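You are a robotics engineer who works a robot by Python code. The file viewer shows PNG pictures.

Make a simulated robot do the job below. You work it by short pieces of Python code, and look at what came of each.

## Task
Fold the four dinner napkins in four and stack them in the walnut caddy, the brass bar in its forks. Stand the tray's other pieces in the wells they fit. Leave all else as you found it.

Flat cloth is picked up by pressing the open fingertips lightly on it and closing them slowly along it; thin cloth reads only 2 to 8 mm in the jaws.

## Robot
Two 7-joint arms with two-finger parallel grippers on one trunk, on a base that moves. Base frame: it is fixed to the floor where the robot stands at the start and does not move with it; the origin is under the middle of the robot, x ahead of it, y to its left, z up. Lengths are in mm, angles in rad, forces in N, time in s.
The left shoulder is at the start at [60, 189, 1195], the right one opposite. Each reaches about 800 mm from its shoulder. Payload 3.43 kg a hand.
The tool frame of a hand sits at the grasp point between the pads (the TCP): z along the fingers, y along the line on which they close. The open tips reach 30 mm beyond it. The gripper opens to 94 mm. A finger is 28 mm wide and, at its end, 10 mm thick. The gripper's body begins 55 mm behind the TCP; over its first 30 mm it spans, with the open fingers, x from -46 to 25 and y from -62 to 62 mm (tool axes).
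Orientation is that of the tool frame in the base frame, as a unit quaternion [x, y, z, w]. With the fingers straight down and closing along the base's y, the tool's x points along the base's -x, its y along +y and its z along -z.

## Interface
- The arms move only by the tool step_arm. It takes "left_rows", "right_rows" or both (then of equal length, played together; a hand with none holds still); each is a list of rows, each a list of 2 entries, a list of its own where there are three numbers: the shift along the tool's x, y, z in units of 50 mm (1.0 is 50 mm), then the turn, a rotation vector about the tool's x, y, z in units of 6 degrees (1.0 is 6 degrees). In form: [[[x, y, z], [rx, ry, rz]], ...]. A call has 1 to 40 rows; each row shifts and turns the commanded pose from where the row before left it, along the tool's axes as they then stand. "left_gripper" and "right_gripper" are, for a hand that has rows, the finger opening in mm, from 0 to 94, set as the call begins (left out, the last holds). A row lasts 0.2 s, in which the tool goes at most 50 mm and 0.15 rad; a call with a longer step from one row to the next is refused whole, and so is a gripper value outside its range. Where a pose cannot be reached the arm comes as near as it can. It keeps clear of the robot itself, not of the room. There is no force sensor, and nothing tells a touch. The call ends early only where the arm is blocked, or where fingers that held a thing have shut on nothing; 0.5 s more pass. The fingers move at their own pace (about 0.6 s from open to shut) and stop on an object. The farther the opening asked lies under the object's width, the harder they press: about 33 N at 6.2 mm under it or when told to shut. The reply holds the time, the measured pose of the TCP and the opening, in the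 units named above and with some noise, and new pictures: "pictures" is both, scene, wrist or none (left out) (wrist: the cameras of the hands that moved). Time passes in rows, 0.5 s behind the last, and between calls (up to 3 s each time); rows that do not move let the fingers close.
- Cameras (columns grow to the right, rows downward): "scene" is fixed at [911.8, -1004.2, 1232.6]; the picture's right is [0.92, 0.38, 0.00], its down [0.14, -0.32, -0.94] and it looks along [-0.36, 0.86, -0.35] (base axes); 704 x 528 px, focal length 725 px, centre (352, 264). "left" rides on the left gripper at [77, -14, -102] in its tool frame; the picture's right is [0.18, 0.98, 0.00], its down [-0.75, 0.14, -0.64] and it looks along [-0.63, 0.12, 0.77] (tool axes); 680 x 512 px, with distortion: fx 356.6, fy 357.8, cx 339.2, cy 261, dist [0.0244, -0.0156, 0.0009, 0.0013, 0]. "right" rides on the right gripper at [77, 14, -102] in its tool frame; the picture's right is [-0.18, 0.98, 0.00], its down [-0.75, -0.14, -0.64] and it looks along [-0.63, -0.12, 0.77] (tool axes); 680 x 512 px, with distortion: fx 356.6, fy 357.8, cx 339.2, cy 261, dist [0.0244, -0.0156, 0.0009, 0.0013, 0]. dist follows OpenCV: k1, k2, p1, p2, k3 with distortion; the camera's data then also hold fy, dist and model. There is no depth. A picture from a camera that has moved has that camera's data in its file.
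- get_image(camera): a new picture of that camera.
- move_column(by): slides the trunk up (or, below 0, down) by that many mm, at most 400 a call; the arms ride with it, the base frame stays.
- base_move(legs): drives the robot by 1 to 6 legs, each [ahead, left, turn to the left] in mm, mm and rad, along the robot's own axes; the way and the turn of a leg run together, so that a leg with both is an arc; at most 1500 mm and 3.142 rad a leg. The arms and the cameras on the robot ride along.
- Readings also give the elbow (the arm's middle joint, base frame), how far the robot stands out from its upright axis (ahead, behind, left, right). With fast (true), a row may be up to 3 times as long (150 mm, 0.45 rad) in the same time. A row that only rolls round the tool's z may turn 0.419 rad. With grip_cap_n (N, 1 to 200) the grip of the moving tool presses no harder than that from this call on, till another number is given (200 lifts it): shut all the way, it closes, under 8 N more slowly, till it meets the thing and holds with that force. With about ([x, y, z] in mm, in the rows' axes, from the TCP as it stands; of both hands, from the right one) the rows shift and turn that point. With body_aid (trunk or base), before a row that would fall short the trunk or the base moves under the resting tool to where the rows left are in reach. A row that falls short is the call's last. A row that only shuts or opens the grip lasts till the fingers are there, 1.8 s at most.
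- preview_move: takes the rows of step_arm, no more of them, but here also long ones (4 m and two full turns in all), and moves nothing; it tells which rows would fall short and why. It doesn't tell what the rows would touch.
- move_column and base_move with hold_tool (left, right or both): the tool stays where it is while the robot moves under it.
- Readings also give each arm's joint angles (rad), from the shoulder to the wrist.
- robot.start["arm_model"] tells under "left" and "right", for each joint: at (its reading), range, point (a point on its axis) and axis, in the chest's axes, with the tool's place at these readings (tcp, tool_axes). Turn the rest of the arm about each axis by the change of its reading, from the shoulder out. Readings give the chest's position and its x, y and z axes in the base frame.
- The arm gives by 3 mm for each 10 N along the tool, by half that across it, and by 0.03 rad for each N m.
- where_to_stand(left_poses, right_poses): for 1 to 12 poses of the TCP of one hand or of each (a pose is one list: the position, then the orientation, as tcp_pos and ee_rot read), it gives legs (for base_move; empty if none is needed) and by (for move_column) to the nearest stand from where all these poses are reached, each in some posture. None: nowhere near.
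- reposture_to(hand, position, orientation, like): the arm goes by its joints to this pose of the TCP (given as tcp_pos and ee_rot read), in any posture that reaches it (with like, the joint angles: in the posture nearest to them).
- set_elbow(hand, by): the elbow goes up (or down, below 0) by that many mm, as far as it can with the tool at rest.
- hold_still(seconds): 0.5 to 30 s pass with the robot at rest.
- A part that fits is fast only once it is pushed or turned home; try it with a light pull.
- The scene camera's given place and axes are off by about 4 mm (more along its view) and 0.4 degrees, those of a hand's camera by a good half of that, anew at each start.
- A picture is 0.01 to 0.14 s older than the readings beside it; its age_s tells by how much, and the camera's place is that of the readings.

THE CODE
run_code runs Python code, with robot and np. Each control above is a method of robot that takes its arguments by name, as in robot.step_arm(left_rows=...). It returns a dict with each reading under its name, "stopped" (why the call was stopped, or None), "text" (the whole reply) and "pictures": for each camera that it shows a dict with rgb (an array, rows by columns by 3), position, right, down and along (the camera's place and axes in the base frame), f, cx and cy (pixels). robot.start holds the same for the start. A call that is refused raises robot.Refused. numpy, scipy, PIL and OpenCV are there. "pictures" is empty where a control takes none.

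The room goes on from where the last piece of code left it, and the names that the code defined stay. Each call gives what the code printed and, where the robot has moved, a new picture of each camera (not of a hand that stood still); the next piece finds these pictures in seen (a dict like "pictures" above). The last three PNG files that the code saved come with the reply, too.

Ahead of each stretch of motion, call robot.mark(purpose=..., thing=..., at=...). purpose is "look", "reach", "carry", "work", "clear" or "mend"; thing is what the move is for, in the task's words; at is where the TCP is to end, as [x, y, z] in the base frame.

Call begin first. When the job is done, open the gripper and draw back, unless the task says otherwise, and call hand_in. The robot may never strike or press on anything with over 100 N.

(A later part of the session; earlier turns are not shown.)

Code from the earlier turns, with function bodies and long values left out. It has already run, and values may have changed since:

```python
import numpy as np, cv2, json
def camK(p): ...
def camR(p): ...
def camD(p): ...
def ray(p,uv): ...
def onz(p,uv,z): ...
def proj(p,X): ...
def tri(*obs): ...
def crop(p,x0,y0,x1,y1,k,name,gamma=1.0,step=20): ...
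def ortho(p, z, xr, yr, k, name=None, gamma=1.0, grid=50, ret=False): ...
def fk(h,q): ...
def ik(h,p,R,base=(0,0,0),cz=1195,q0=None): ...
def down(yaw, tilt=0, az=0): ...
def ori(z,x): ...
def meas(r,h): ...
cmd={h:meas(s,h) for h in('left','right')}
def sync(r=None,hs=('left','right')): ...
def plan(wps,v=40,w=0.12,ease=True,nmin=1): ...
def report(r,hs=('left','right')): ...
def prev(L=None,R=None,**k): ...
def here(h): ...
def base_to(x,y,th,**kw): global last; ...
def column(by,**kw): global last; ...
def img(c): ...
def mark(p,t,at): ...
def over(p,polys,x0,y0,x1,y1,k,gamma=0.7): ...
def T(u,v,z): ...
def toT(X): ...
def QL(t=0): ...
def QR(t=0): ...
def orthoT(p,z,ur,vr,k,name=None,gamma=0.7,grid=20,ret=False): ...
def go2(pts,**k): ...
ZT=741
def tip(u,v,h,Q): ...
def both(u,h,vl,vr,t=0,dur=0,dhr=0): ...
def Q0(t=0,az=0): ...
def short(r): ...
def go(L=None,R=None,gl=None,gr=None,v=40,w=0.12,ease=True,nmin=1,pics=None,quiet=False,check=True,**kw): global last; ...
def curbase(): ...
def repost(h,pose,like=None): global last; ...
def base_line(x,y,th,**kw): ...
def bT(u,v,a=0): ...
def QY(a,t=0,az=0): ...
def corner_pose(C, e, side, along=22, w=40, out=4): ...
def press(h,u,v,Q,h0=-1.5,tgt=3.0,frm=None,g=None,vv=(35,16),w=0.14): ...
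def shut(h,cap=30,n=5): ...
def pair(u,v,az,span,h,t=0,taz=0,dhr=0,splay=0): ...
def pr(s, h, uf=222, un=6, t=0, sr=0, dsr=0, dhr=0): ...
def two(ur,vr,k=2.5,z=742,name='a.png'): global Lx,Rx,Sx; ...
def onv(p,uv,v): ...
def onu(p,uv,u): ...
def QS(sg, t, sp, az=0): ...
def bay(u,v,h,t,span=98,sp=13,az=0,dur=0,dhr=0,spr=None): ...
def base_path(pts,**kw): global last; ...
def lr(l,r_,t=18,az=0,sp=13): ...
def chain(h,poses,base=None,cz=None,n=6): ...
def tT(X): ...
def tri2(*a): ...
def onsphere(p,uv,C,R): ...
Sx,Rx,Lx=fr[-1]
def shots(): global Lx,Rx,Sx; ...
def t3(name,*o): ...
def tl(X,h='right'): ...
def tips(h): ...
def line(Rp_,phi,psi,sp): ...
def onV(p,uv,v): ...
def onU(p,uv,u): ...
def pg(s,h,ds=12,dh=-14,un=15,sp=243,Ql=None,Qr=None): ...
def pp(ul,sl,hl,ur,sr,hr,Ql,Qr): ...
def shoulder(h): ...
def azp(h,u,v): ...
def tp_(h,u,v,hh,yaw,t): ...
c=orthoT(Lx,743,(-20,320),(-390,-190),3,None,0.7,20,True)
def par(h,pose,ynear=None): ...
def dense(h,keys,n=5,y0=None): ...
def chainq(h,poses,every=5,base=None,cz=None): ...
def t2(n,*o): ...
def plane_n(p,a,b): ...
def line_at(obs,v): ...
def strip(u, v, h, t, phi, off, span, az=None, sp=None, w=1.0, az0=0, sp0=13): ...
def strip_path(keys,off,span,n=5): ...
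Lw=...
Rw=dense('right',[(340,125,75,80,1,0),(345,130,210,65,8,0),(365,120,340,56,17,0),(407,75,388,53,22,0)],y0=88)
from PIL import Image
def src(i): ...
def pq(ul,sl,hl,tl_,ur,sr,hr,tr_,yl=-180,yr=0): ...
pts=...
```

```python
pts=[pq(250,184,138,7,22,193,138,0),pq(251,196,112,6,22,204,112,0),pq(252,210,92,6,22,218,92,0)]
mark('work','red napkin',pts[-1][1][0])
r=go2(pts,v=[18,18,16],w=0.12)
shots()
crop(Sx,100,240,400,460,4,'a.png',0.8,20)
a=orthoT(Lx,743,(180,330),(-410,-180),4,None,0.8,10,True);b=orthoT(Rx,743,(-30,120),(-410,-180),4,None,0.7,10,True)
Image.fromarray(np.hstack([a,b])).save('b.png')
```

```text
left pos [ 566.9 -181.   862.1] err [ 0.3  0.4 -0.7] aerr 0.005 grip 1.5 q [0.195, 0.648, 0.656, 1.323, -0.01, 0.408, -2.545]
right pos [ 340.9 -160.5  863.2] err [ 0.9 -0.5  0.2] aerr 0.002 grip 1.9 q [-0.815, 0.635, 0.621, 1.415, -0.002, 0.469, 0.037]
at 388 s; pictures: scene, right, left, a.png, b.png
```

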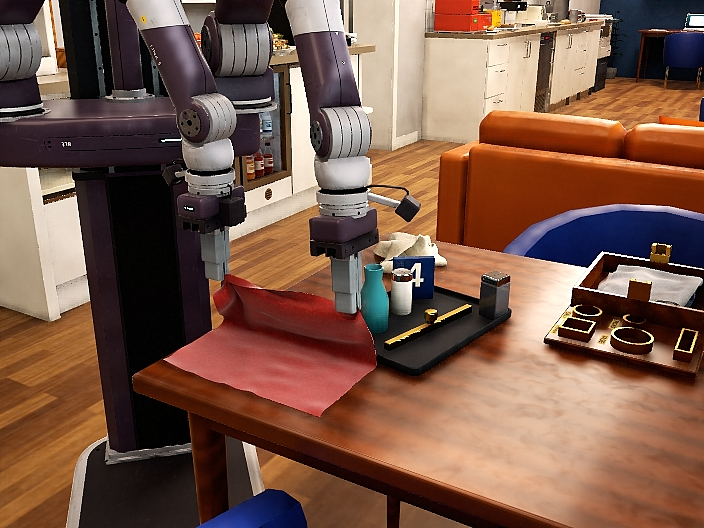

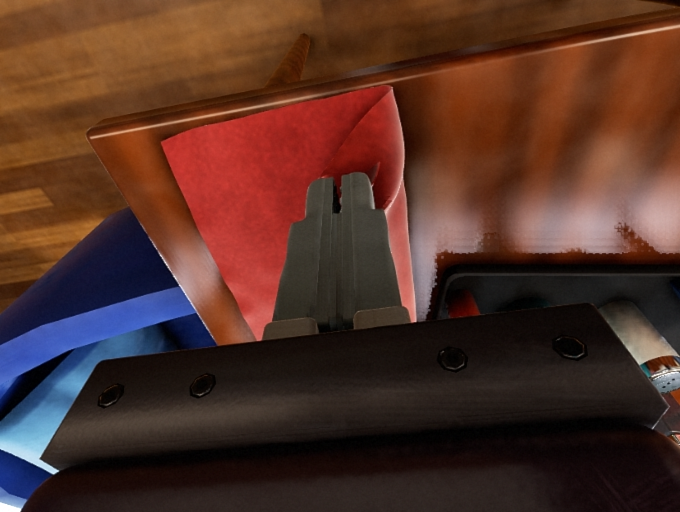

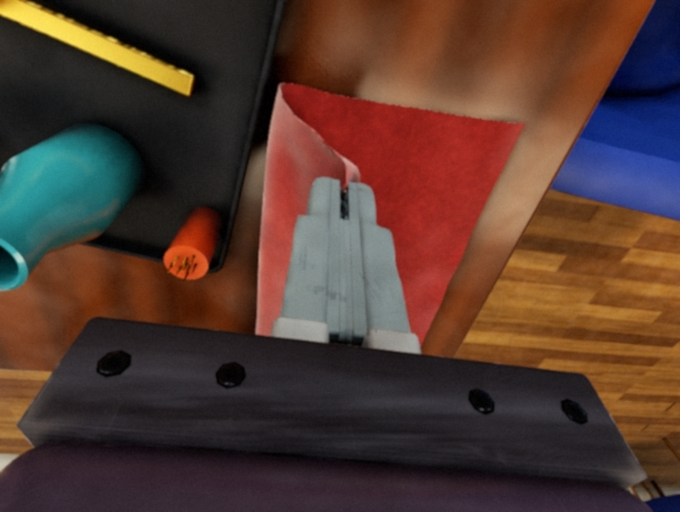

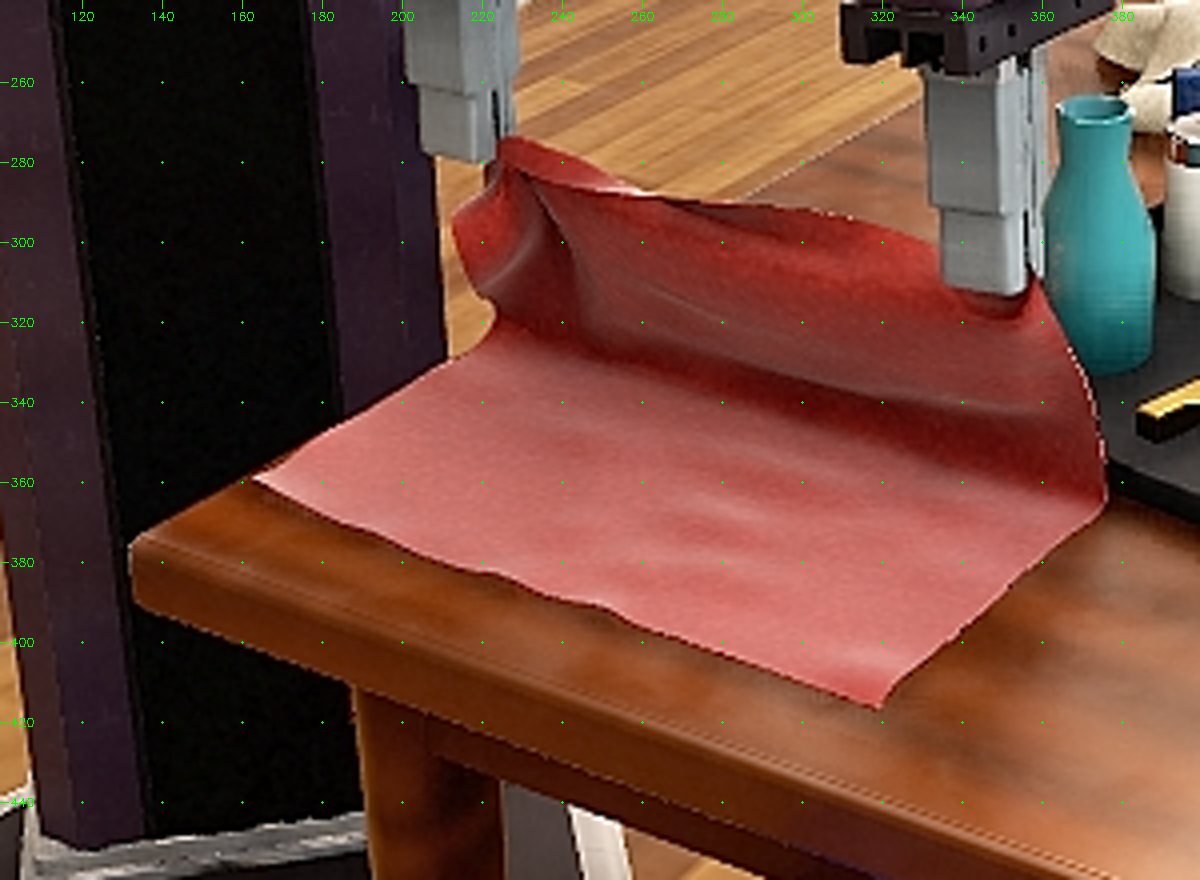

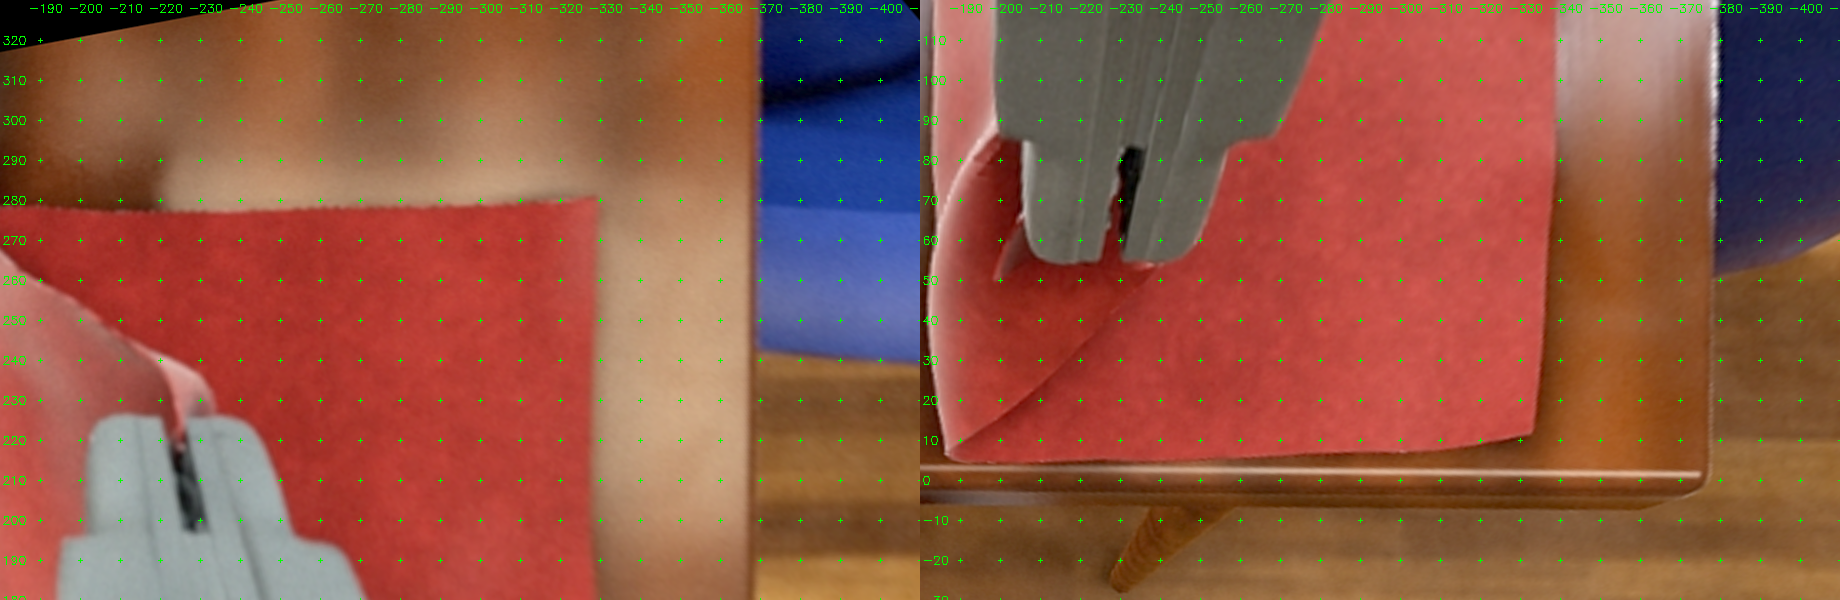

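```python
pts=[pq(255,244,84,8,23,252,84,0),pq(258,278,64,10,25,286,64,0),pq(259,298,42,12,26,306,42,0)]
mark('work','red napkin',pts[-1][1][0])
r=go2(pts,v=[20,20,16],w=0.12)
shots()
crop(Sx,130,280,400,440,5,'a.png',0.8,20)
crop(Rx,200,40,500,260,4,'c.png',0.6,20)
crop(Lx,200,40,500,260,4,'b.png',0.8,20)
```

```text
left pos [ 560.4 -266.4  811.7] err [ 0.6  0.4 -0.6] aerr 0.004 grip 1.5 q [0.059, 0.902, 0.595, 1.094, -0.007, 0.34, -2.416]
right pos [ 333.2 -248.5  813.1] err [ 1.2 -0.8  0.1] aerr 0.002 grip 1.9 q [-0.604, 0.801, 0.618, 1.293, -0.002, 0.429, -0.176]
at 390 s; pictures: scene, right, left, a.png, c.png, b.png
```

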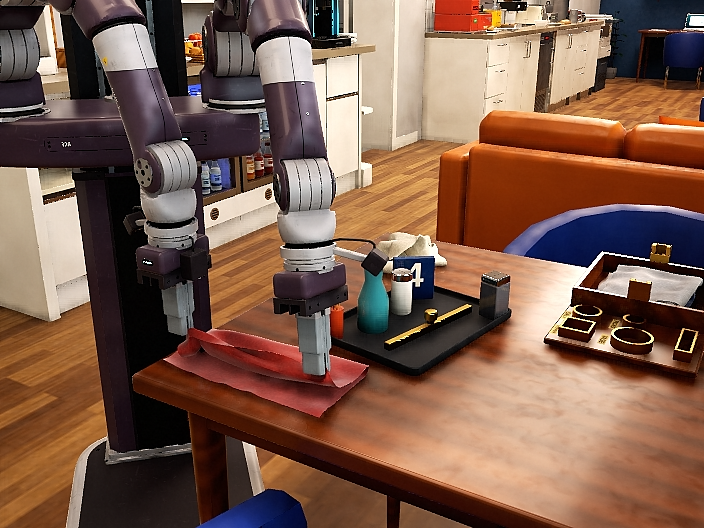

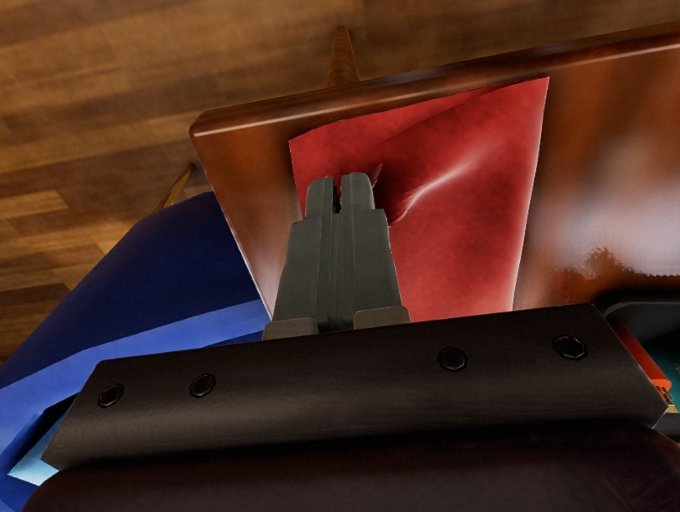

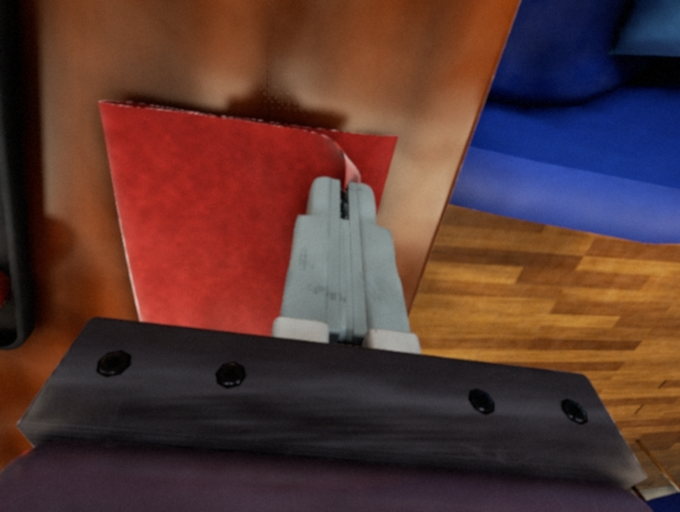

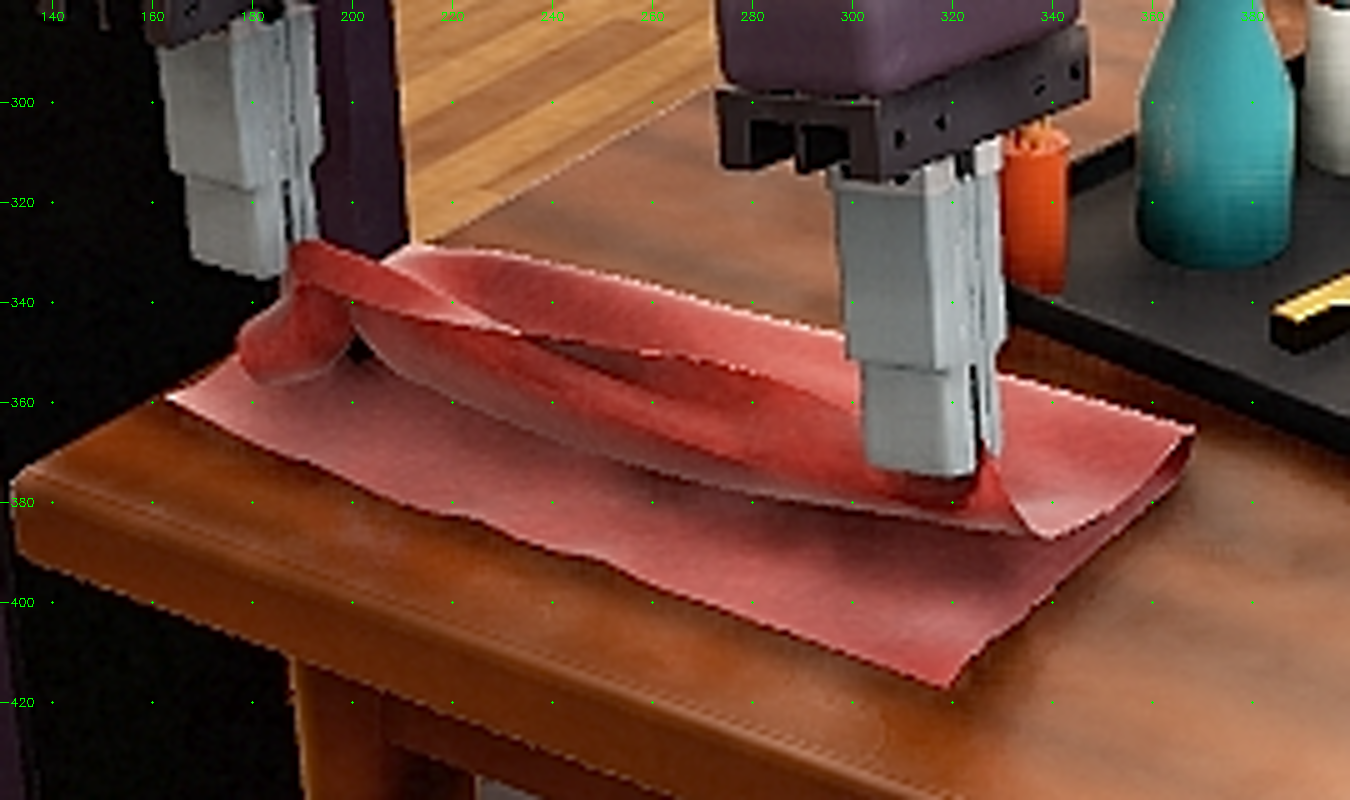

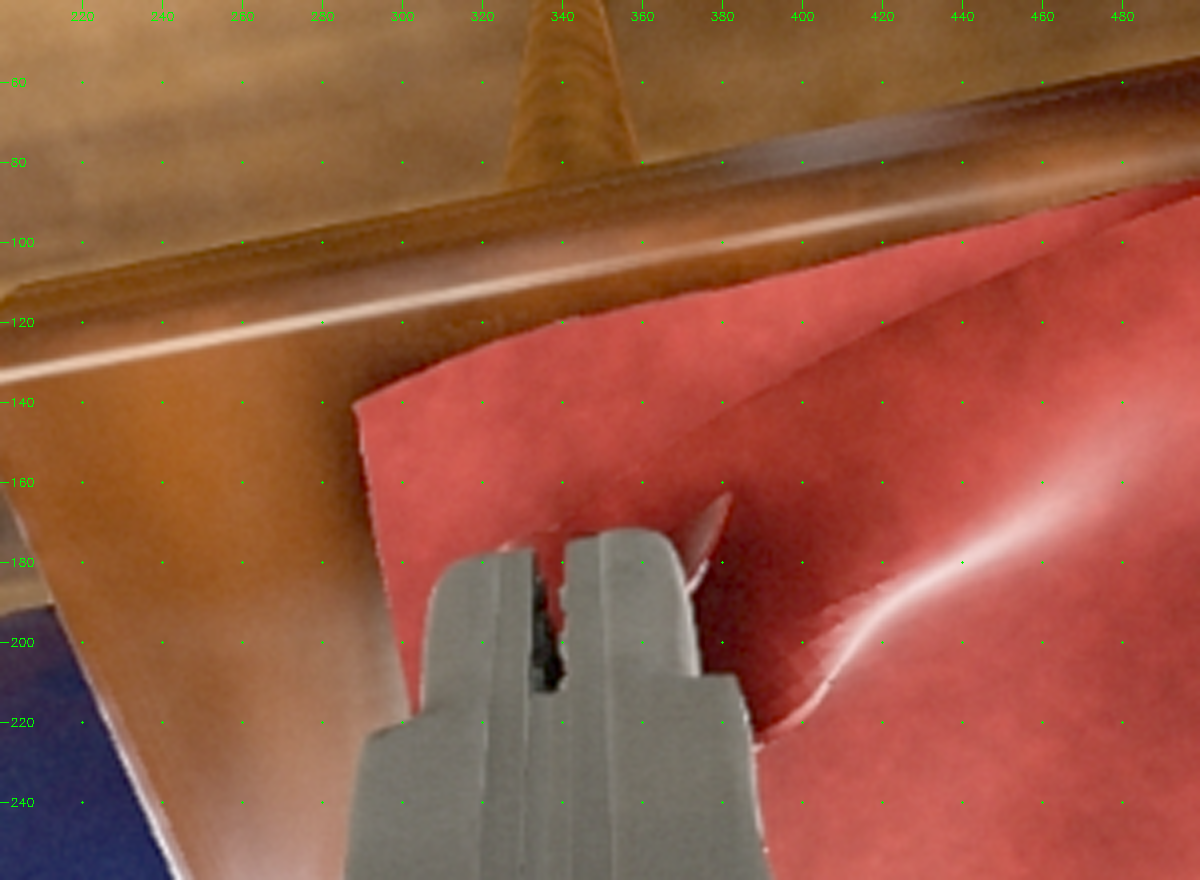

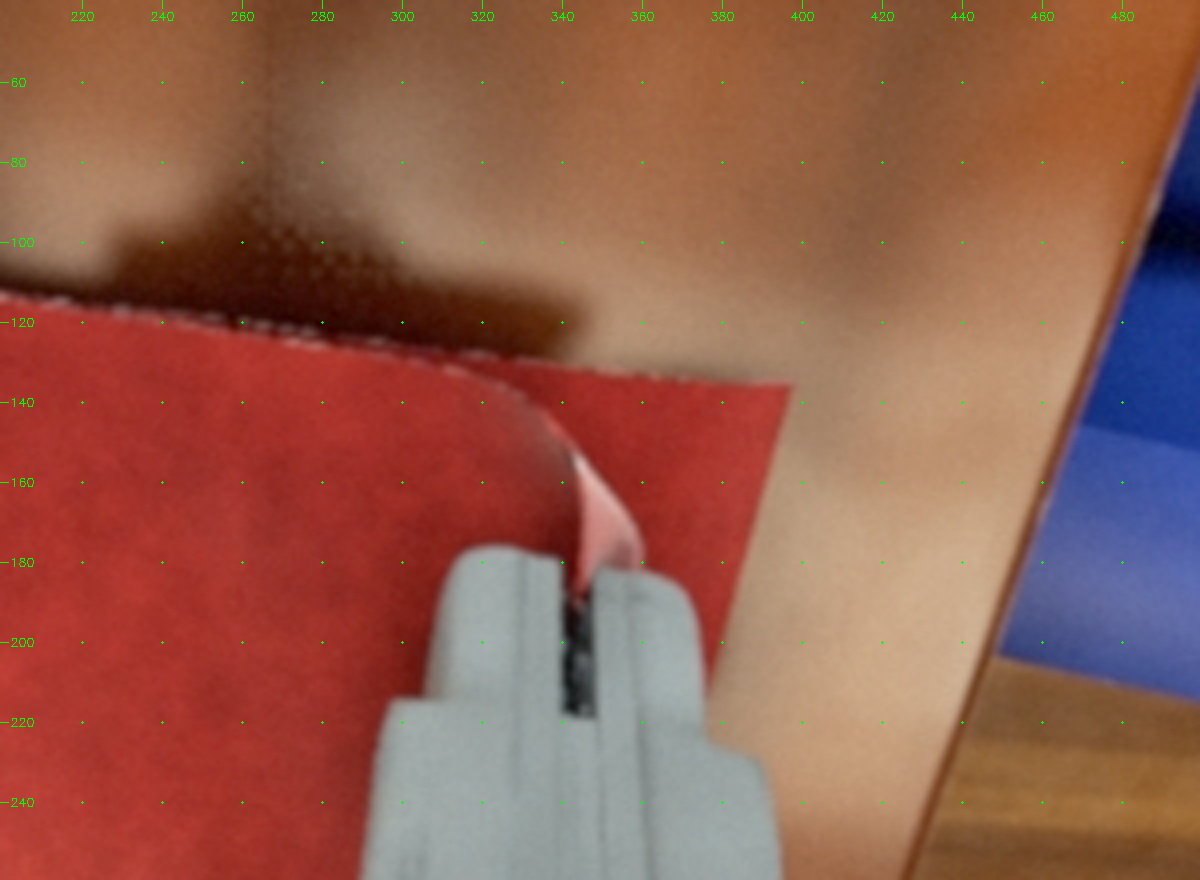

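```python
print('R fold',tT(onz(Rx,(549,77),746)),tT(onz(Rx,(513,310),746)),'R corner',tT(onz(Rx,(289,141),742)))
print('L fold',tT(onz(Lx,(99,100),746)),tT(onz(Lx,(137,320),746)),'L corner',tT(onz(Lx,(397,136),742)))
t2('far fold',(Sx,(368,365.5)),(Lx,(99,100)))
t2('near fold',(Sx,(212,328)),(Rx,(549,77)))
t2('far sag',(Sx,(339,387)),(Lx,(320,134)))
print('R tipcorner', [tT(onV(Rx,(382,163),v)) for v in(-285,-290,-295)])
for X in[onV(Rx,(382,163),v) for v in(-285,-290,-295)]: print(proj(Sx,X))
print(tips('left'),tips('right'))
```

```text
R fold [   5.2 -213.     5. ] [ 154. -210.    5.] R corner [  12.9 -330.5    1. ]
L fold [ 278.3 -196.3    5. ] [ 158.8 -198.2    5. ] L corner [ 281.1 -329.6    1. ]
far fold [ 276.1 -199.4    8.8] [3.3, 3.3]
near fold [   4.8 -213.5    5.9] [0.2, 0.2]
far sag [ 280.2 -287.8   20.4] [0.6, 0.6]
R tipcorner [array([  53.8, -285. ,  -44. ]), array([  -3.8, -290. ,   78.2]), array([ -61.4, -295. ,  200.4])]
[[207.8 384.8]]
[[168.5 300.8]]
[[127.7 213.5]]
[ 259. -298.   42.] [  26. -306.   42.]
at 390 s; pictures: none, as the robot has not moved
```

```python
def pz(ul,sl,hl,tl_,ur,sr,hr,tr_): return tp_('left',ul,-sl,hl,-180,tl_),tip(ur,-sr,hr,QY(0,tr_,85))
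pts=[pz(255,280,62,10,25,270,74,6),pz(252,262,70,9,24,230,82,12),pz(255,276,60,10,24,254,64,20),pz(258,296,40,11,25,276,42,26),pz(259,306,24,12,26,285,26,30)]
chainq('right',[b for a,b in pts],1)
mark('mend','red napkin',pts[-1][1][0])
r=go2(pts,v=[22,18,18,18,14],w=0.12)
shots()
crop(Sx,130,280,400,440,5,'a.png',0.8,20)
a=orthoT(Lx,744,(180,330),(-390,-170),4,None,0.8,10,True);b=orthoT(Rx,744,(-30,120),(-390,-170),4,None,0.7,10,True)
Image.fromarray(np.hstack([a,b])).save('b.png')
```

```text
right 0 0.0 [-0.62, 0.7, 0.64, 1.34, 0.23, 0.48, -0.36]
right 1 0.0 [-0.66, 0.65, 0.69, 1.34, 0.44, 0.51, -0.51]
right 2 0.0 [-0.52, 0.73, 0.73, 1.23, 0.63, 0.61, -0.8]
right 3 0.0 [-0.42, 0.86, 0.71, 1.11, 0.7, 0.72, -0.95]
right 4 0.0 [-0.37, 0.96, 0.69, 1.03, 0.73, 0.79, -1.01]
left pos [ 558.9 -274.6  793.8] err [ 0.1  0.1 -0.5] aerr 0.002 grip 1.5 q [0.049, 0.97, 0.579, 1.044, 0.002, 0.335, -2.41]
right pos [ 333.4 -242.5  793.7] err [ 1.9 -1.   0.7] aerr 0.002 grip 1.9 q [-0.382, 0.953, 0.675, 1.049, 0.737, 0.787, -1.014]
at 393 s; pictures: scene, right, left, a.png, b.png
```

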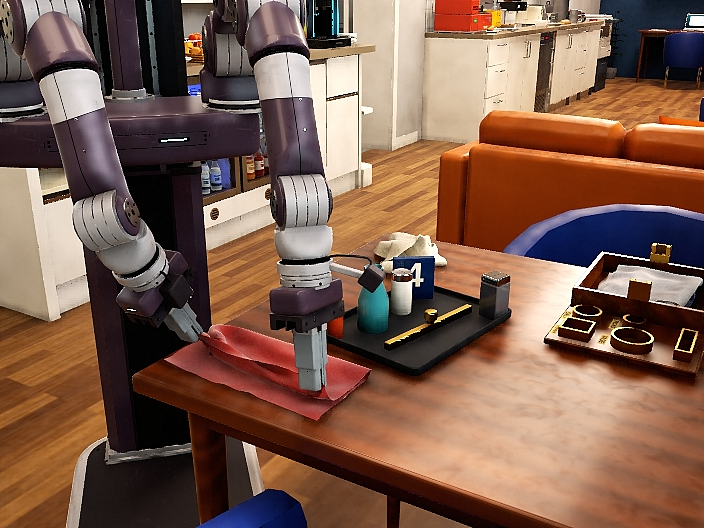

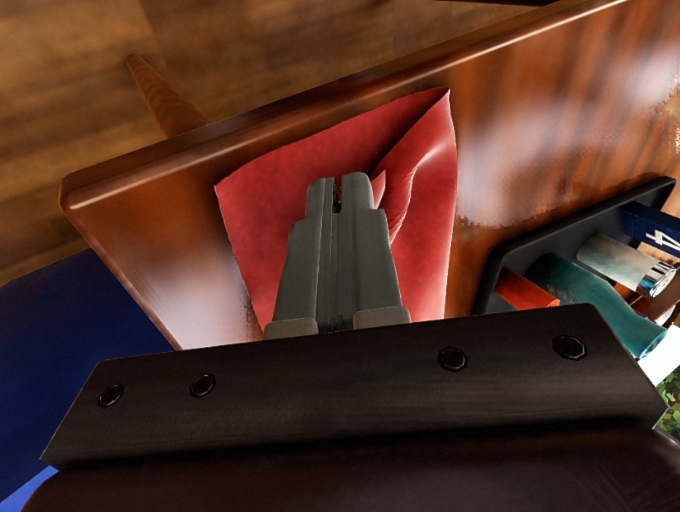

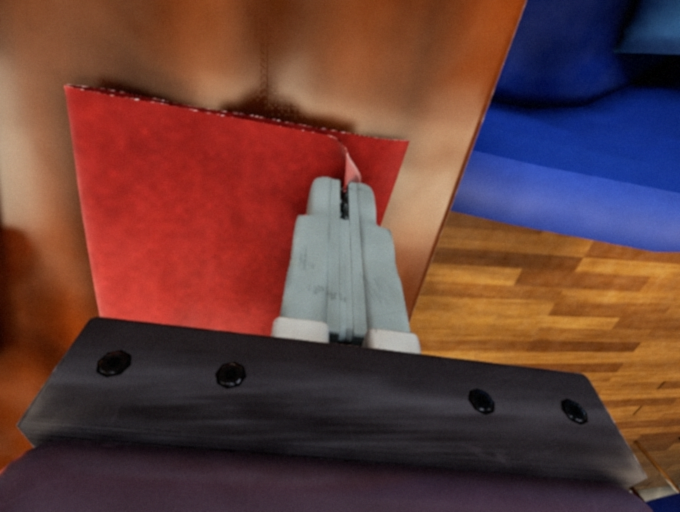

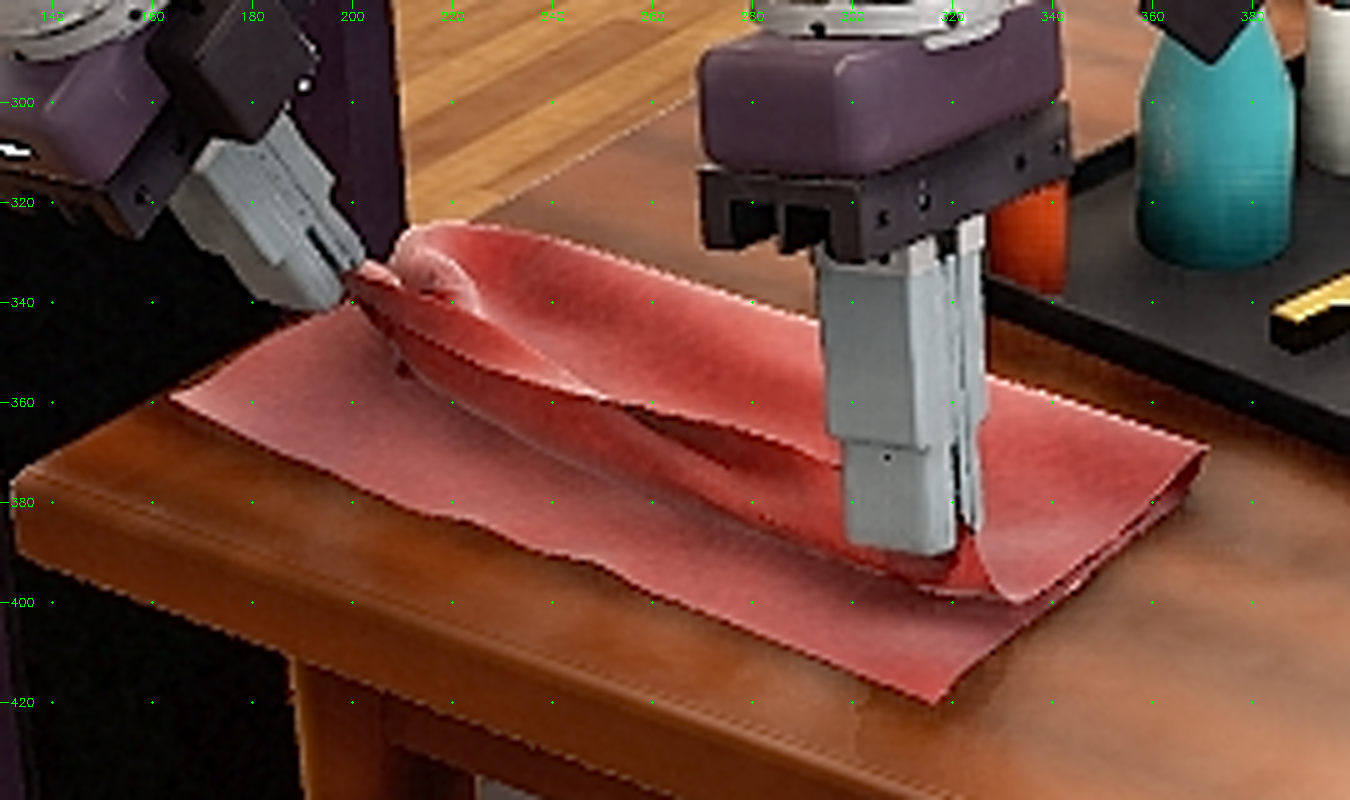

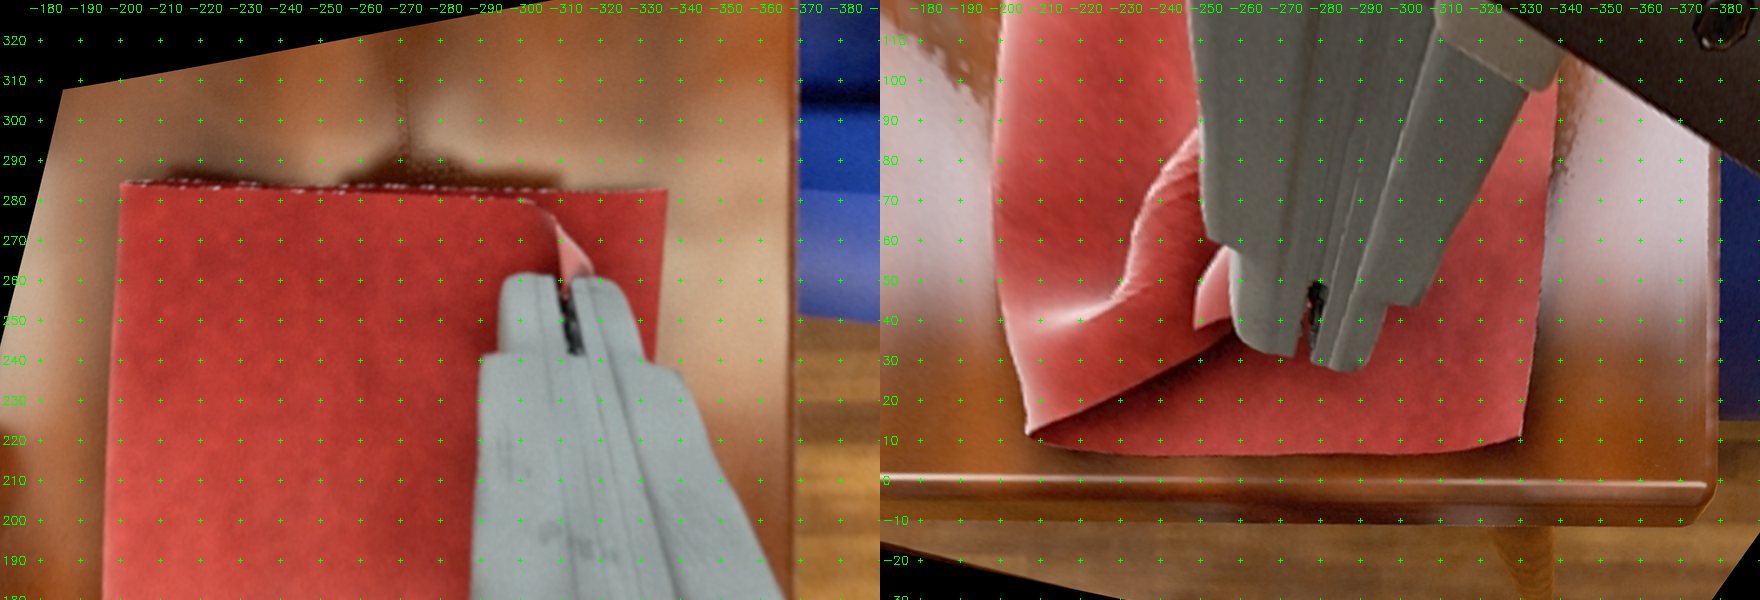

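```python
pts=[pz(260,310,17,12,22,294,28,50)]
chainq('right',[b for a,b in pts],1)
mark('work','red napkin',pts[-1][1][0])
r=go2(pts,v=14,w=0.12,quiet=True)
mark('clear','red napkin',tip(30,-310,70,QY(0))[0])
go2([(cmd['left'],cmd['right'])],gl=22,gr=22,nmin=1,ease=False,check=False,quiet=True)
Lw=[tp_('left',258,-310,48,-180,12),tp_('left',238,-305,95,-168,14)]
Rw=[tip(22,-318,50,QY(0,45,85)),tip(35,-305,72,QY(35,14,85))]
r=go(L=Lw,R=Rw,v=[22,35],w=0.14)
shots()
crop(Sx,130,280,400,440,5,'a.png',0.8,20)
a=orthoT(Sx,744,(-20,320),(-390,-170),3,None,0.8,20,True);b=orthoT(Rx,744,(-20,320),(-390,-170),3,None,0.7,20,True);c=orthoT(Lx,744,(-20,320),(-390,-170),3,None,0.7,20,True)
Image.fromarray(np.hstack([a,b,c])).save('b.png')
```

```text
right 0 24.3 [-0.24, 1.48, -0.22, 1.55, 0.96, 0.93, -1.34]
Traceback (most recent call last):
  File "code174", line 4, in <module>
    r=go2(pts,v=14,w=0.12,quiet=True)
  File "code19", line 3, in go2
    def go2(pts,**k): return go(L=[a for a,b in pts],R=[b for a,b in pts],**k)
                             ~~^^^^^^^^^^^^^^^^^^^^^^^^^^^^^^^^^^^^^^^^^^^^^^^
  File "code29", line 11, in go
    if sh: raise RuntimeError('preview (not moved, %d rows): '%N+str(sh))
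           ^^^^^^^^^^^^^^^^^^^^^^^^^^^^^^^^^^^^^^^^^^^^^^^^^^^^^^^^^^^^^^
RuntimeError: preview (not moved, 4 rows): ['right hand would fall short: row 3 (row 3: joint 6 at its end (1 is at the shoulder); short by 5.0 mm and 0.087 rad; another posture of the arm reaches the last pose; with body_aid the robot looks for a place from which the rows are in reach)']
at 393 s; pictures: scene
```

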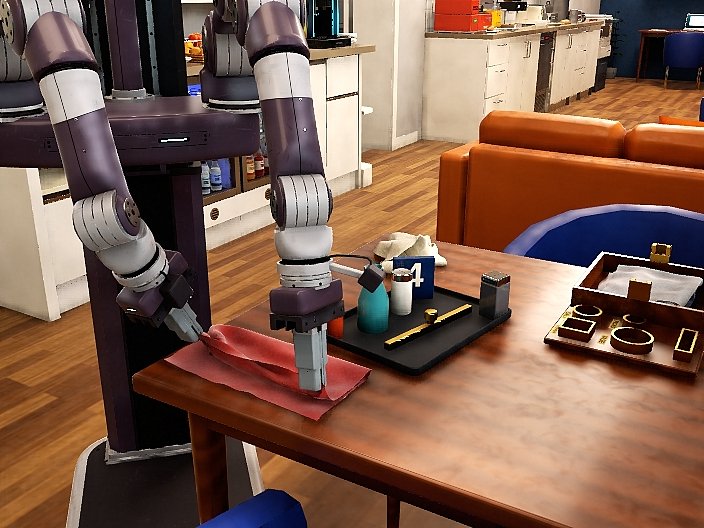

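```python
pts=[(tp_('left',260,-310,17,-180,12),tip(22,-294,27,QY(0,44,64)))]
chainq('right',[b for a,b in pts],1)
mark('work','red napkin',pts[-1][1][0])
r=go2(pts,v=14,w=0.12,quiet=True)
mark('clear','red napkin',tip(30,-310,70,QY(0))[0])
go2([(cmd['left'],cmd['right'])],gl=22,gr=22,nmin=1,ease=False,check=False,quiet=True)
Lw=[tp_('left',258,-310,48,-180,12),tp_('left',238,-305,95,-168,14)]
Rw=[tip(16,-314,50,QY(0,40,64)),tip(35,-305,72,QY(35,12,64))]
r=go(L=Lw,R=Rw,v=[22,35],w=0.14)
shots()
crop(Sx,130,280,400,440,5,'a.png',0.8,20)
a=orthoT(Sx,744,(-20,320),(-390,-170),3,None,0.8,20,True);b=orthoT(Rx,744,(-20,320),(-390,-170),3,None,0.7,20,True);c=orthoT(Lx,744,(-20,320),(-390,-170),3,None,0.7,20,True)
Image.fromarray(np.hstack([a,b,c])).save('b.png')
```

```text
right 0 0.0 [-0.22, 0.91, 0.9, 0.98, 1.14, 0.87, -1.55]
left pos [ 538.  -269.7  864.4] err [ 0.4  0.3 -0.7] aerr 0.004 grip 21.5 q [0.021, 0.698, 0.637, 1.248, -0.007, 0.311, -2.166]
right pos [ 339.4 -253.2  843.4] err [ 1.9 -0.1  1.1] aerr 0.007 grip 21.8 q [-0.501, 0.653, 0.768, 1.223, 0.433, 0.497, -1.276]
at 397 s; pictures: scene, right, left, a.png, b.png
```

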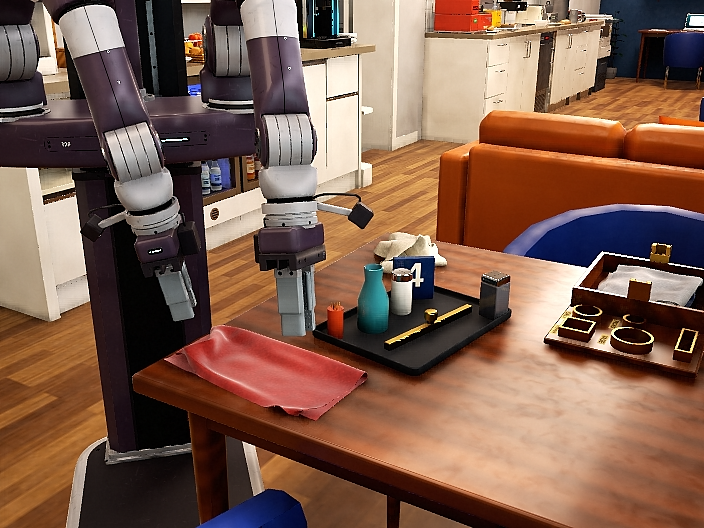

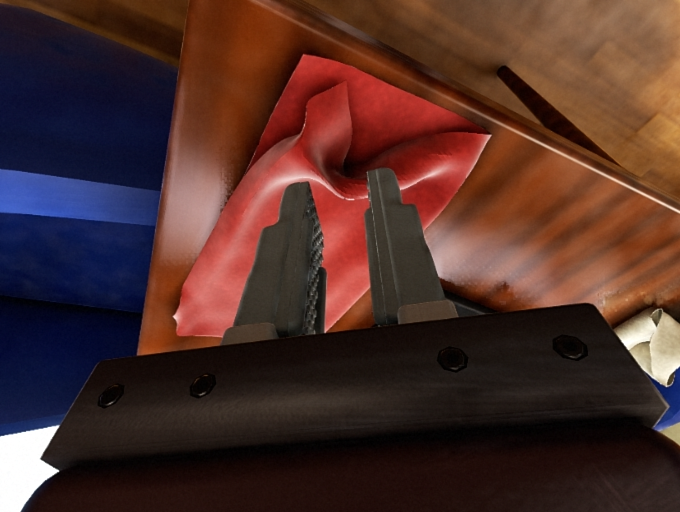

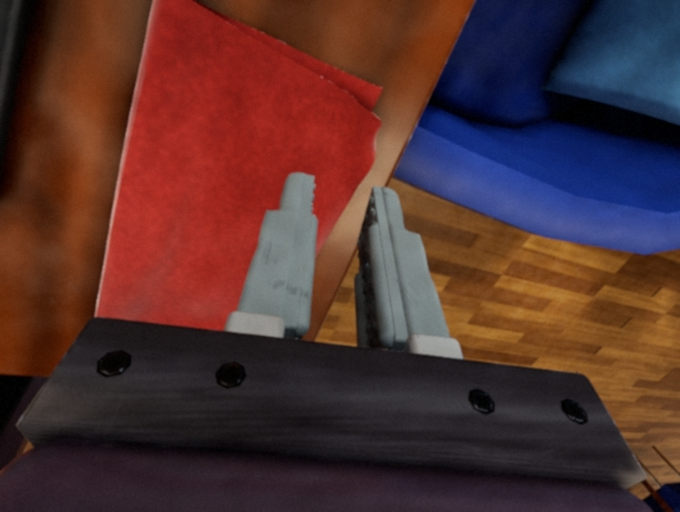

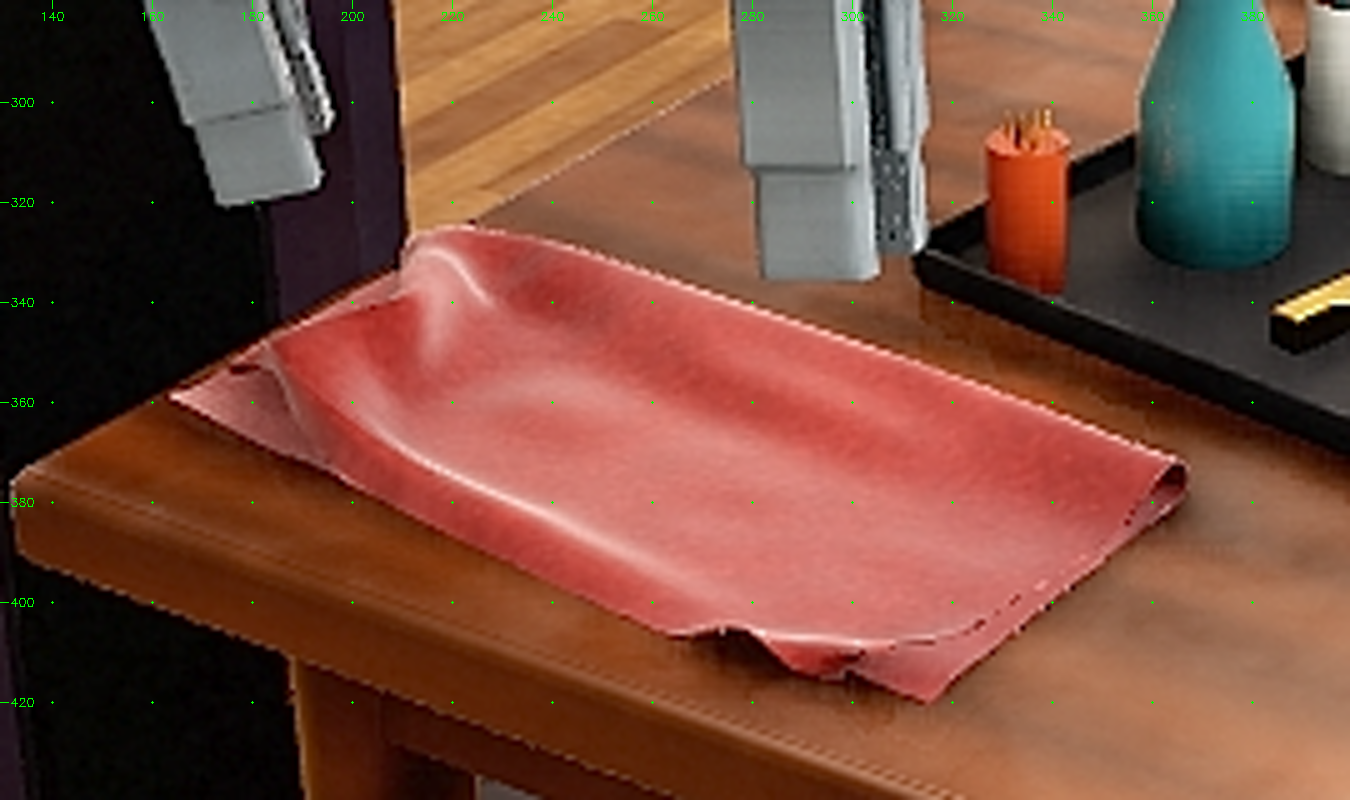

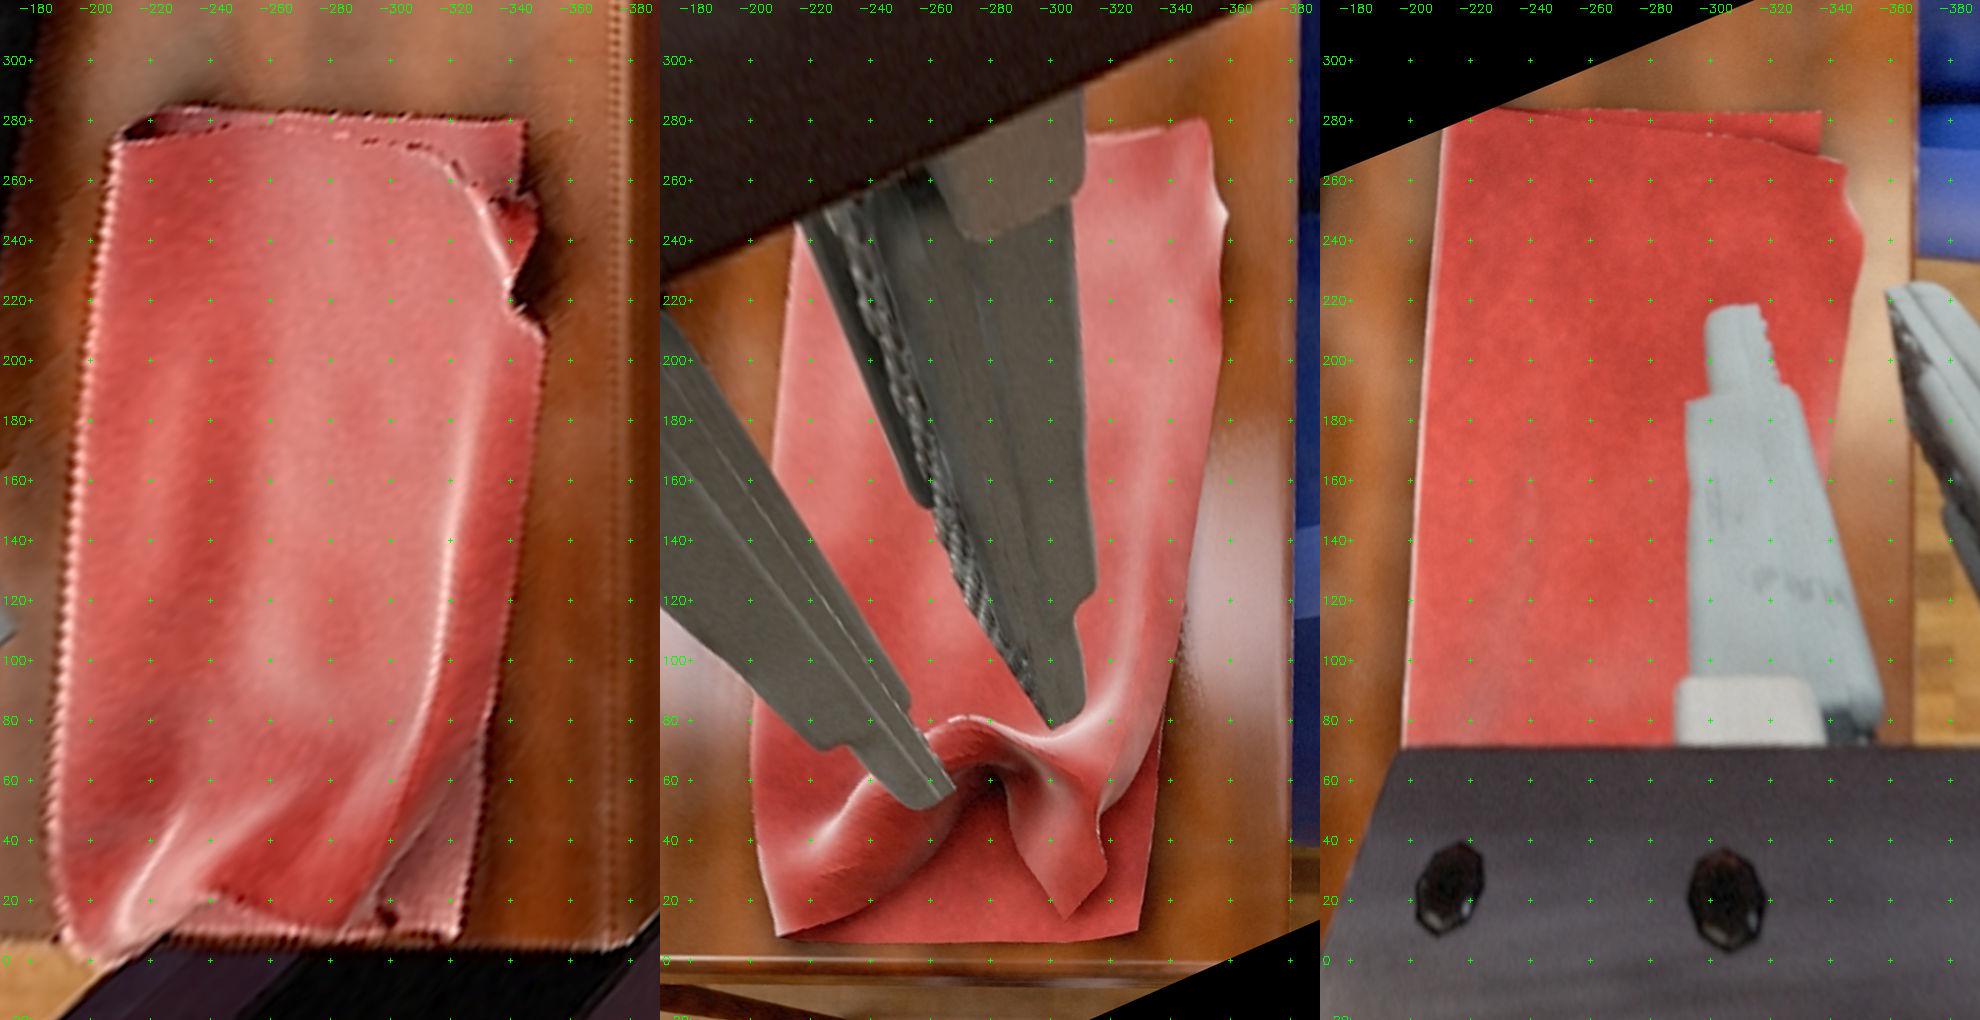

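```python
crop(Rx,240,40,500,220,5,'a.png',0.7,10)
crop(Sx,160,315,250,385,13,'b.png',0.8,10)
t2('corner',(Rx,(347,82)),(Sx,(176,353)))
t2('ridge',(Rx,(303,132)),(Sx,(183,348)))
t2('ridge2',(Rx,(308,100)),(Sx,(179,350)))
for uv in [(347,82),(308,100),(303,132),(352,135),(345,168),(400,140),(430,133)]:
    print(uv,[(h,tT(onz(Rx,uv,ZT+h))[:2].tolist(),np.round(proj(Sx,onz(Rx,uv,ZT+h))[0]).tolist()) for h in(3,10,17,24)])
```

```text
corner [  13.7 -303.5    4.8] [0.9, 0.9]
ridge [  39.1 -317.1   23.9] [3.4, 3.4]
ridge2 [  27.9 -317.    16.6] [5.7, 5.7]
(347, 82) [(3, [13.7, -303.7], [175.0, 355.0]), (10, [11.5, -305.9], [173.0, 350.0]), (17, [9.3, -308.1], [170.0, 346.0]), (24, [7.1, -310.4], [167.0, 342.0])]
(308, 100) [(3, [29.5, -318.8], [176.0, 362.0]), (10, [26.7, -320.4], [174.0, 357.0]), (17, [23.9, -322.0], [171.0, 353.0]), (24, [21.1, -323.7], [168.0, 348.0])]
(303, 132) [(3, [47.1, -314.8], [188.0, 363.0]), (10, [43.6, -316.6], [184.0, 359.0]), (17, [40.1, -318.4], [181.0, 354.0]), (24, [36.7, -320.2], [178.0, 350.0])]
(352, 135) [(3, [38.7, -288.1], [196.0, 354.0]), (10, [35.6, -290.9], [193.0, 350.0]), (17, [32.4, -293.7], [189.0, 346.0]), (24, [29.3, -296.5], [186.0, 342.0])]
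(345, 168) [(3, [59.9, -282.3], [210.0, 356.0]), (10, [56.0, -285.3], [206.0, 352.0]), (17, [52.0, -288.3], [202.0, 348.0]), (24, [48.1, -291.3], [198.0, 344.0])]
(400, 140) [(3, [31.3, -259.9], [205.0, 345.0]), (10, [28.4, -263.7], [202.0, 342.0]), (17, [25.6, -267.6], [198.0, 338.0]), (24, [22.7, -271.5], [194.0, 334.0])]
(430, 133) [(3, [21.0, -245.3], [206.0, 340.0]), (10, [18.5, -249.8], [203.0, 337.0]), (17, [16.0, -254.2], [199.0, 333.0]), (24, [13.6, -258.6], [196.0, 330.0])]
at 397 s; pictures: a.png, b.png
```

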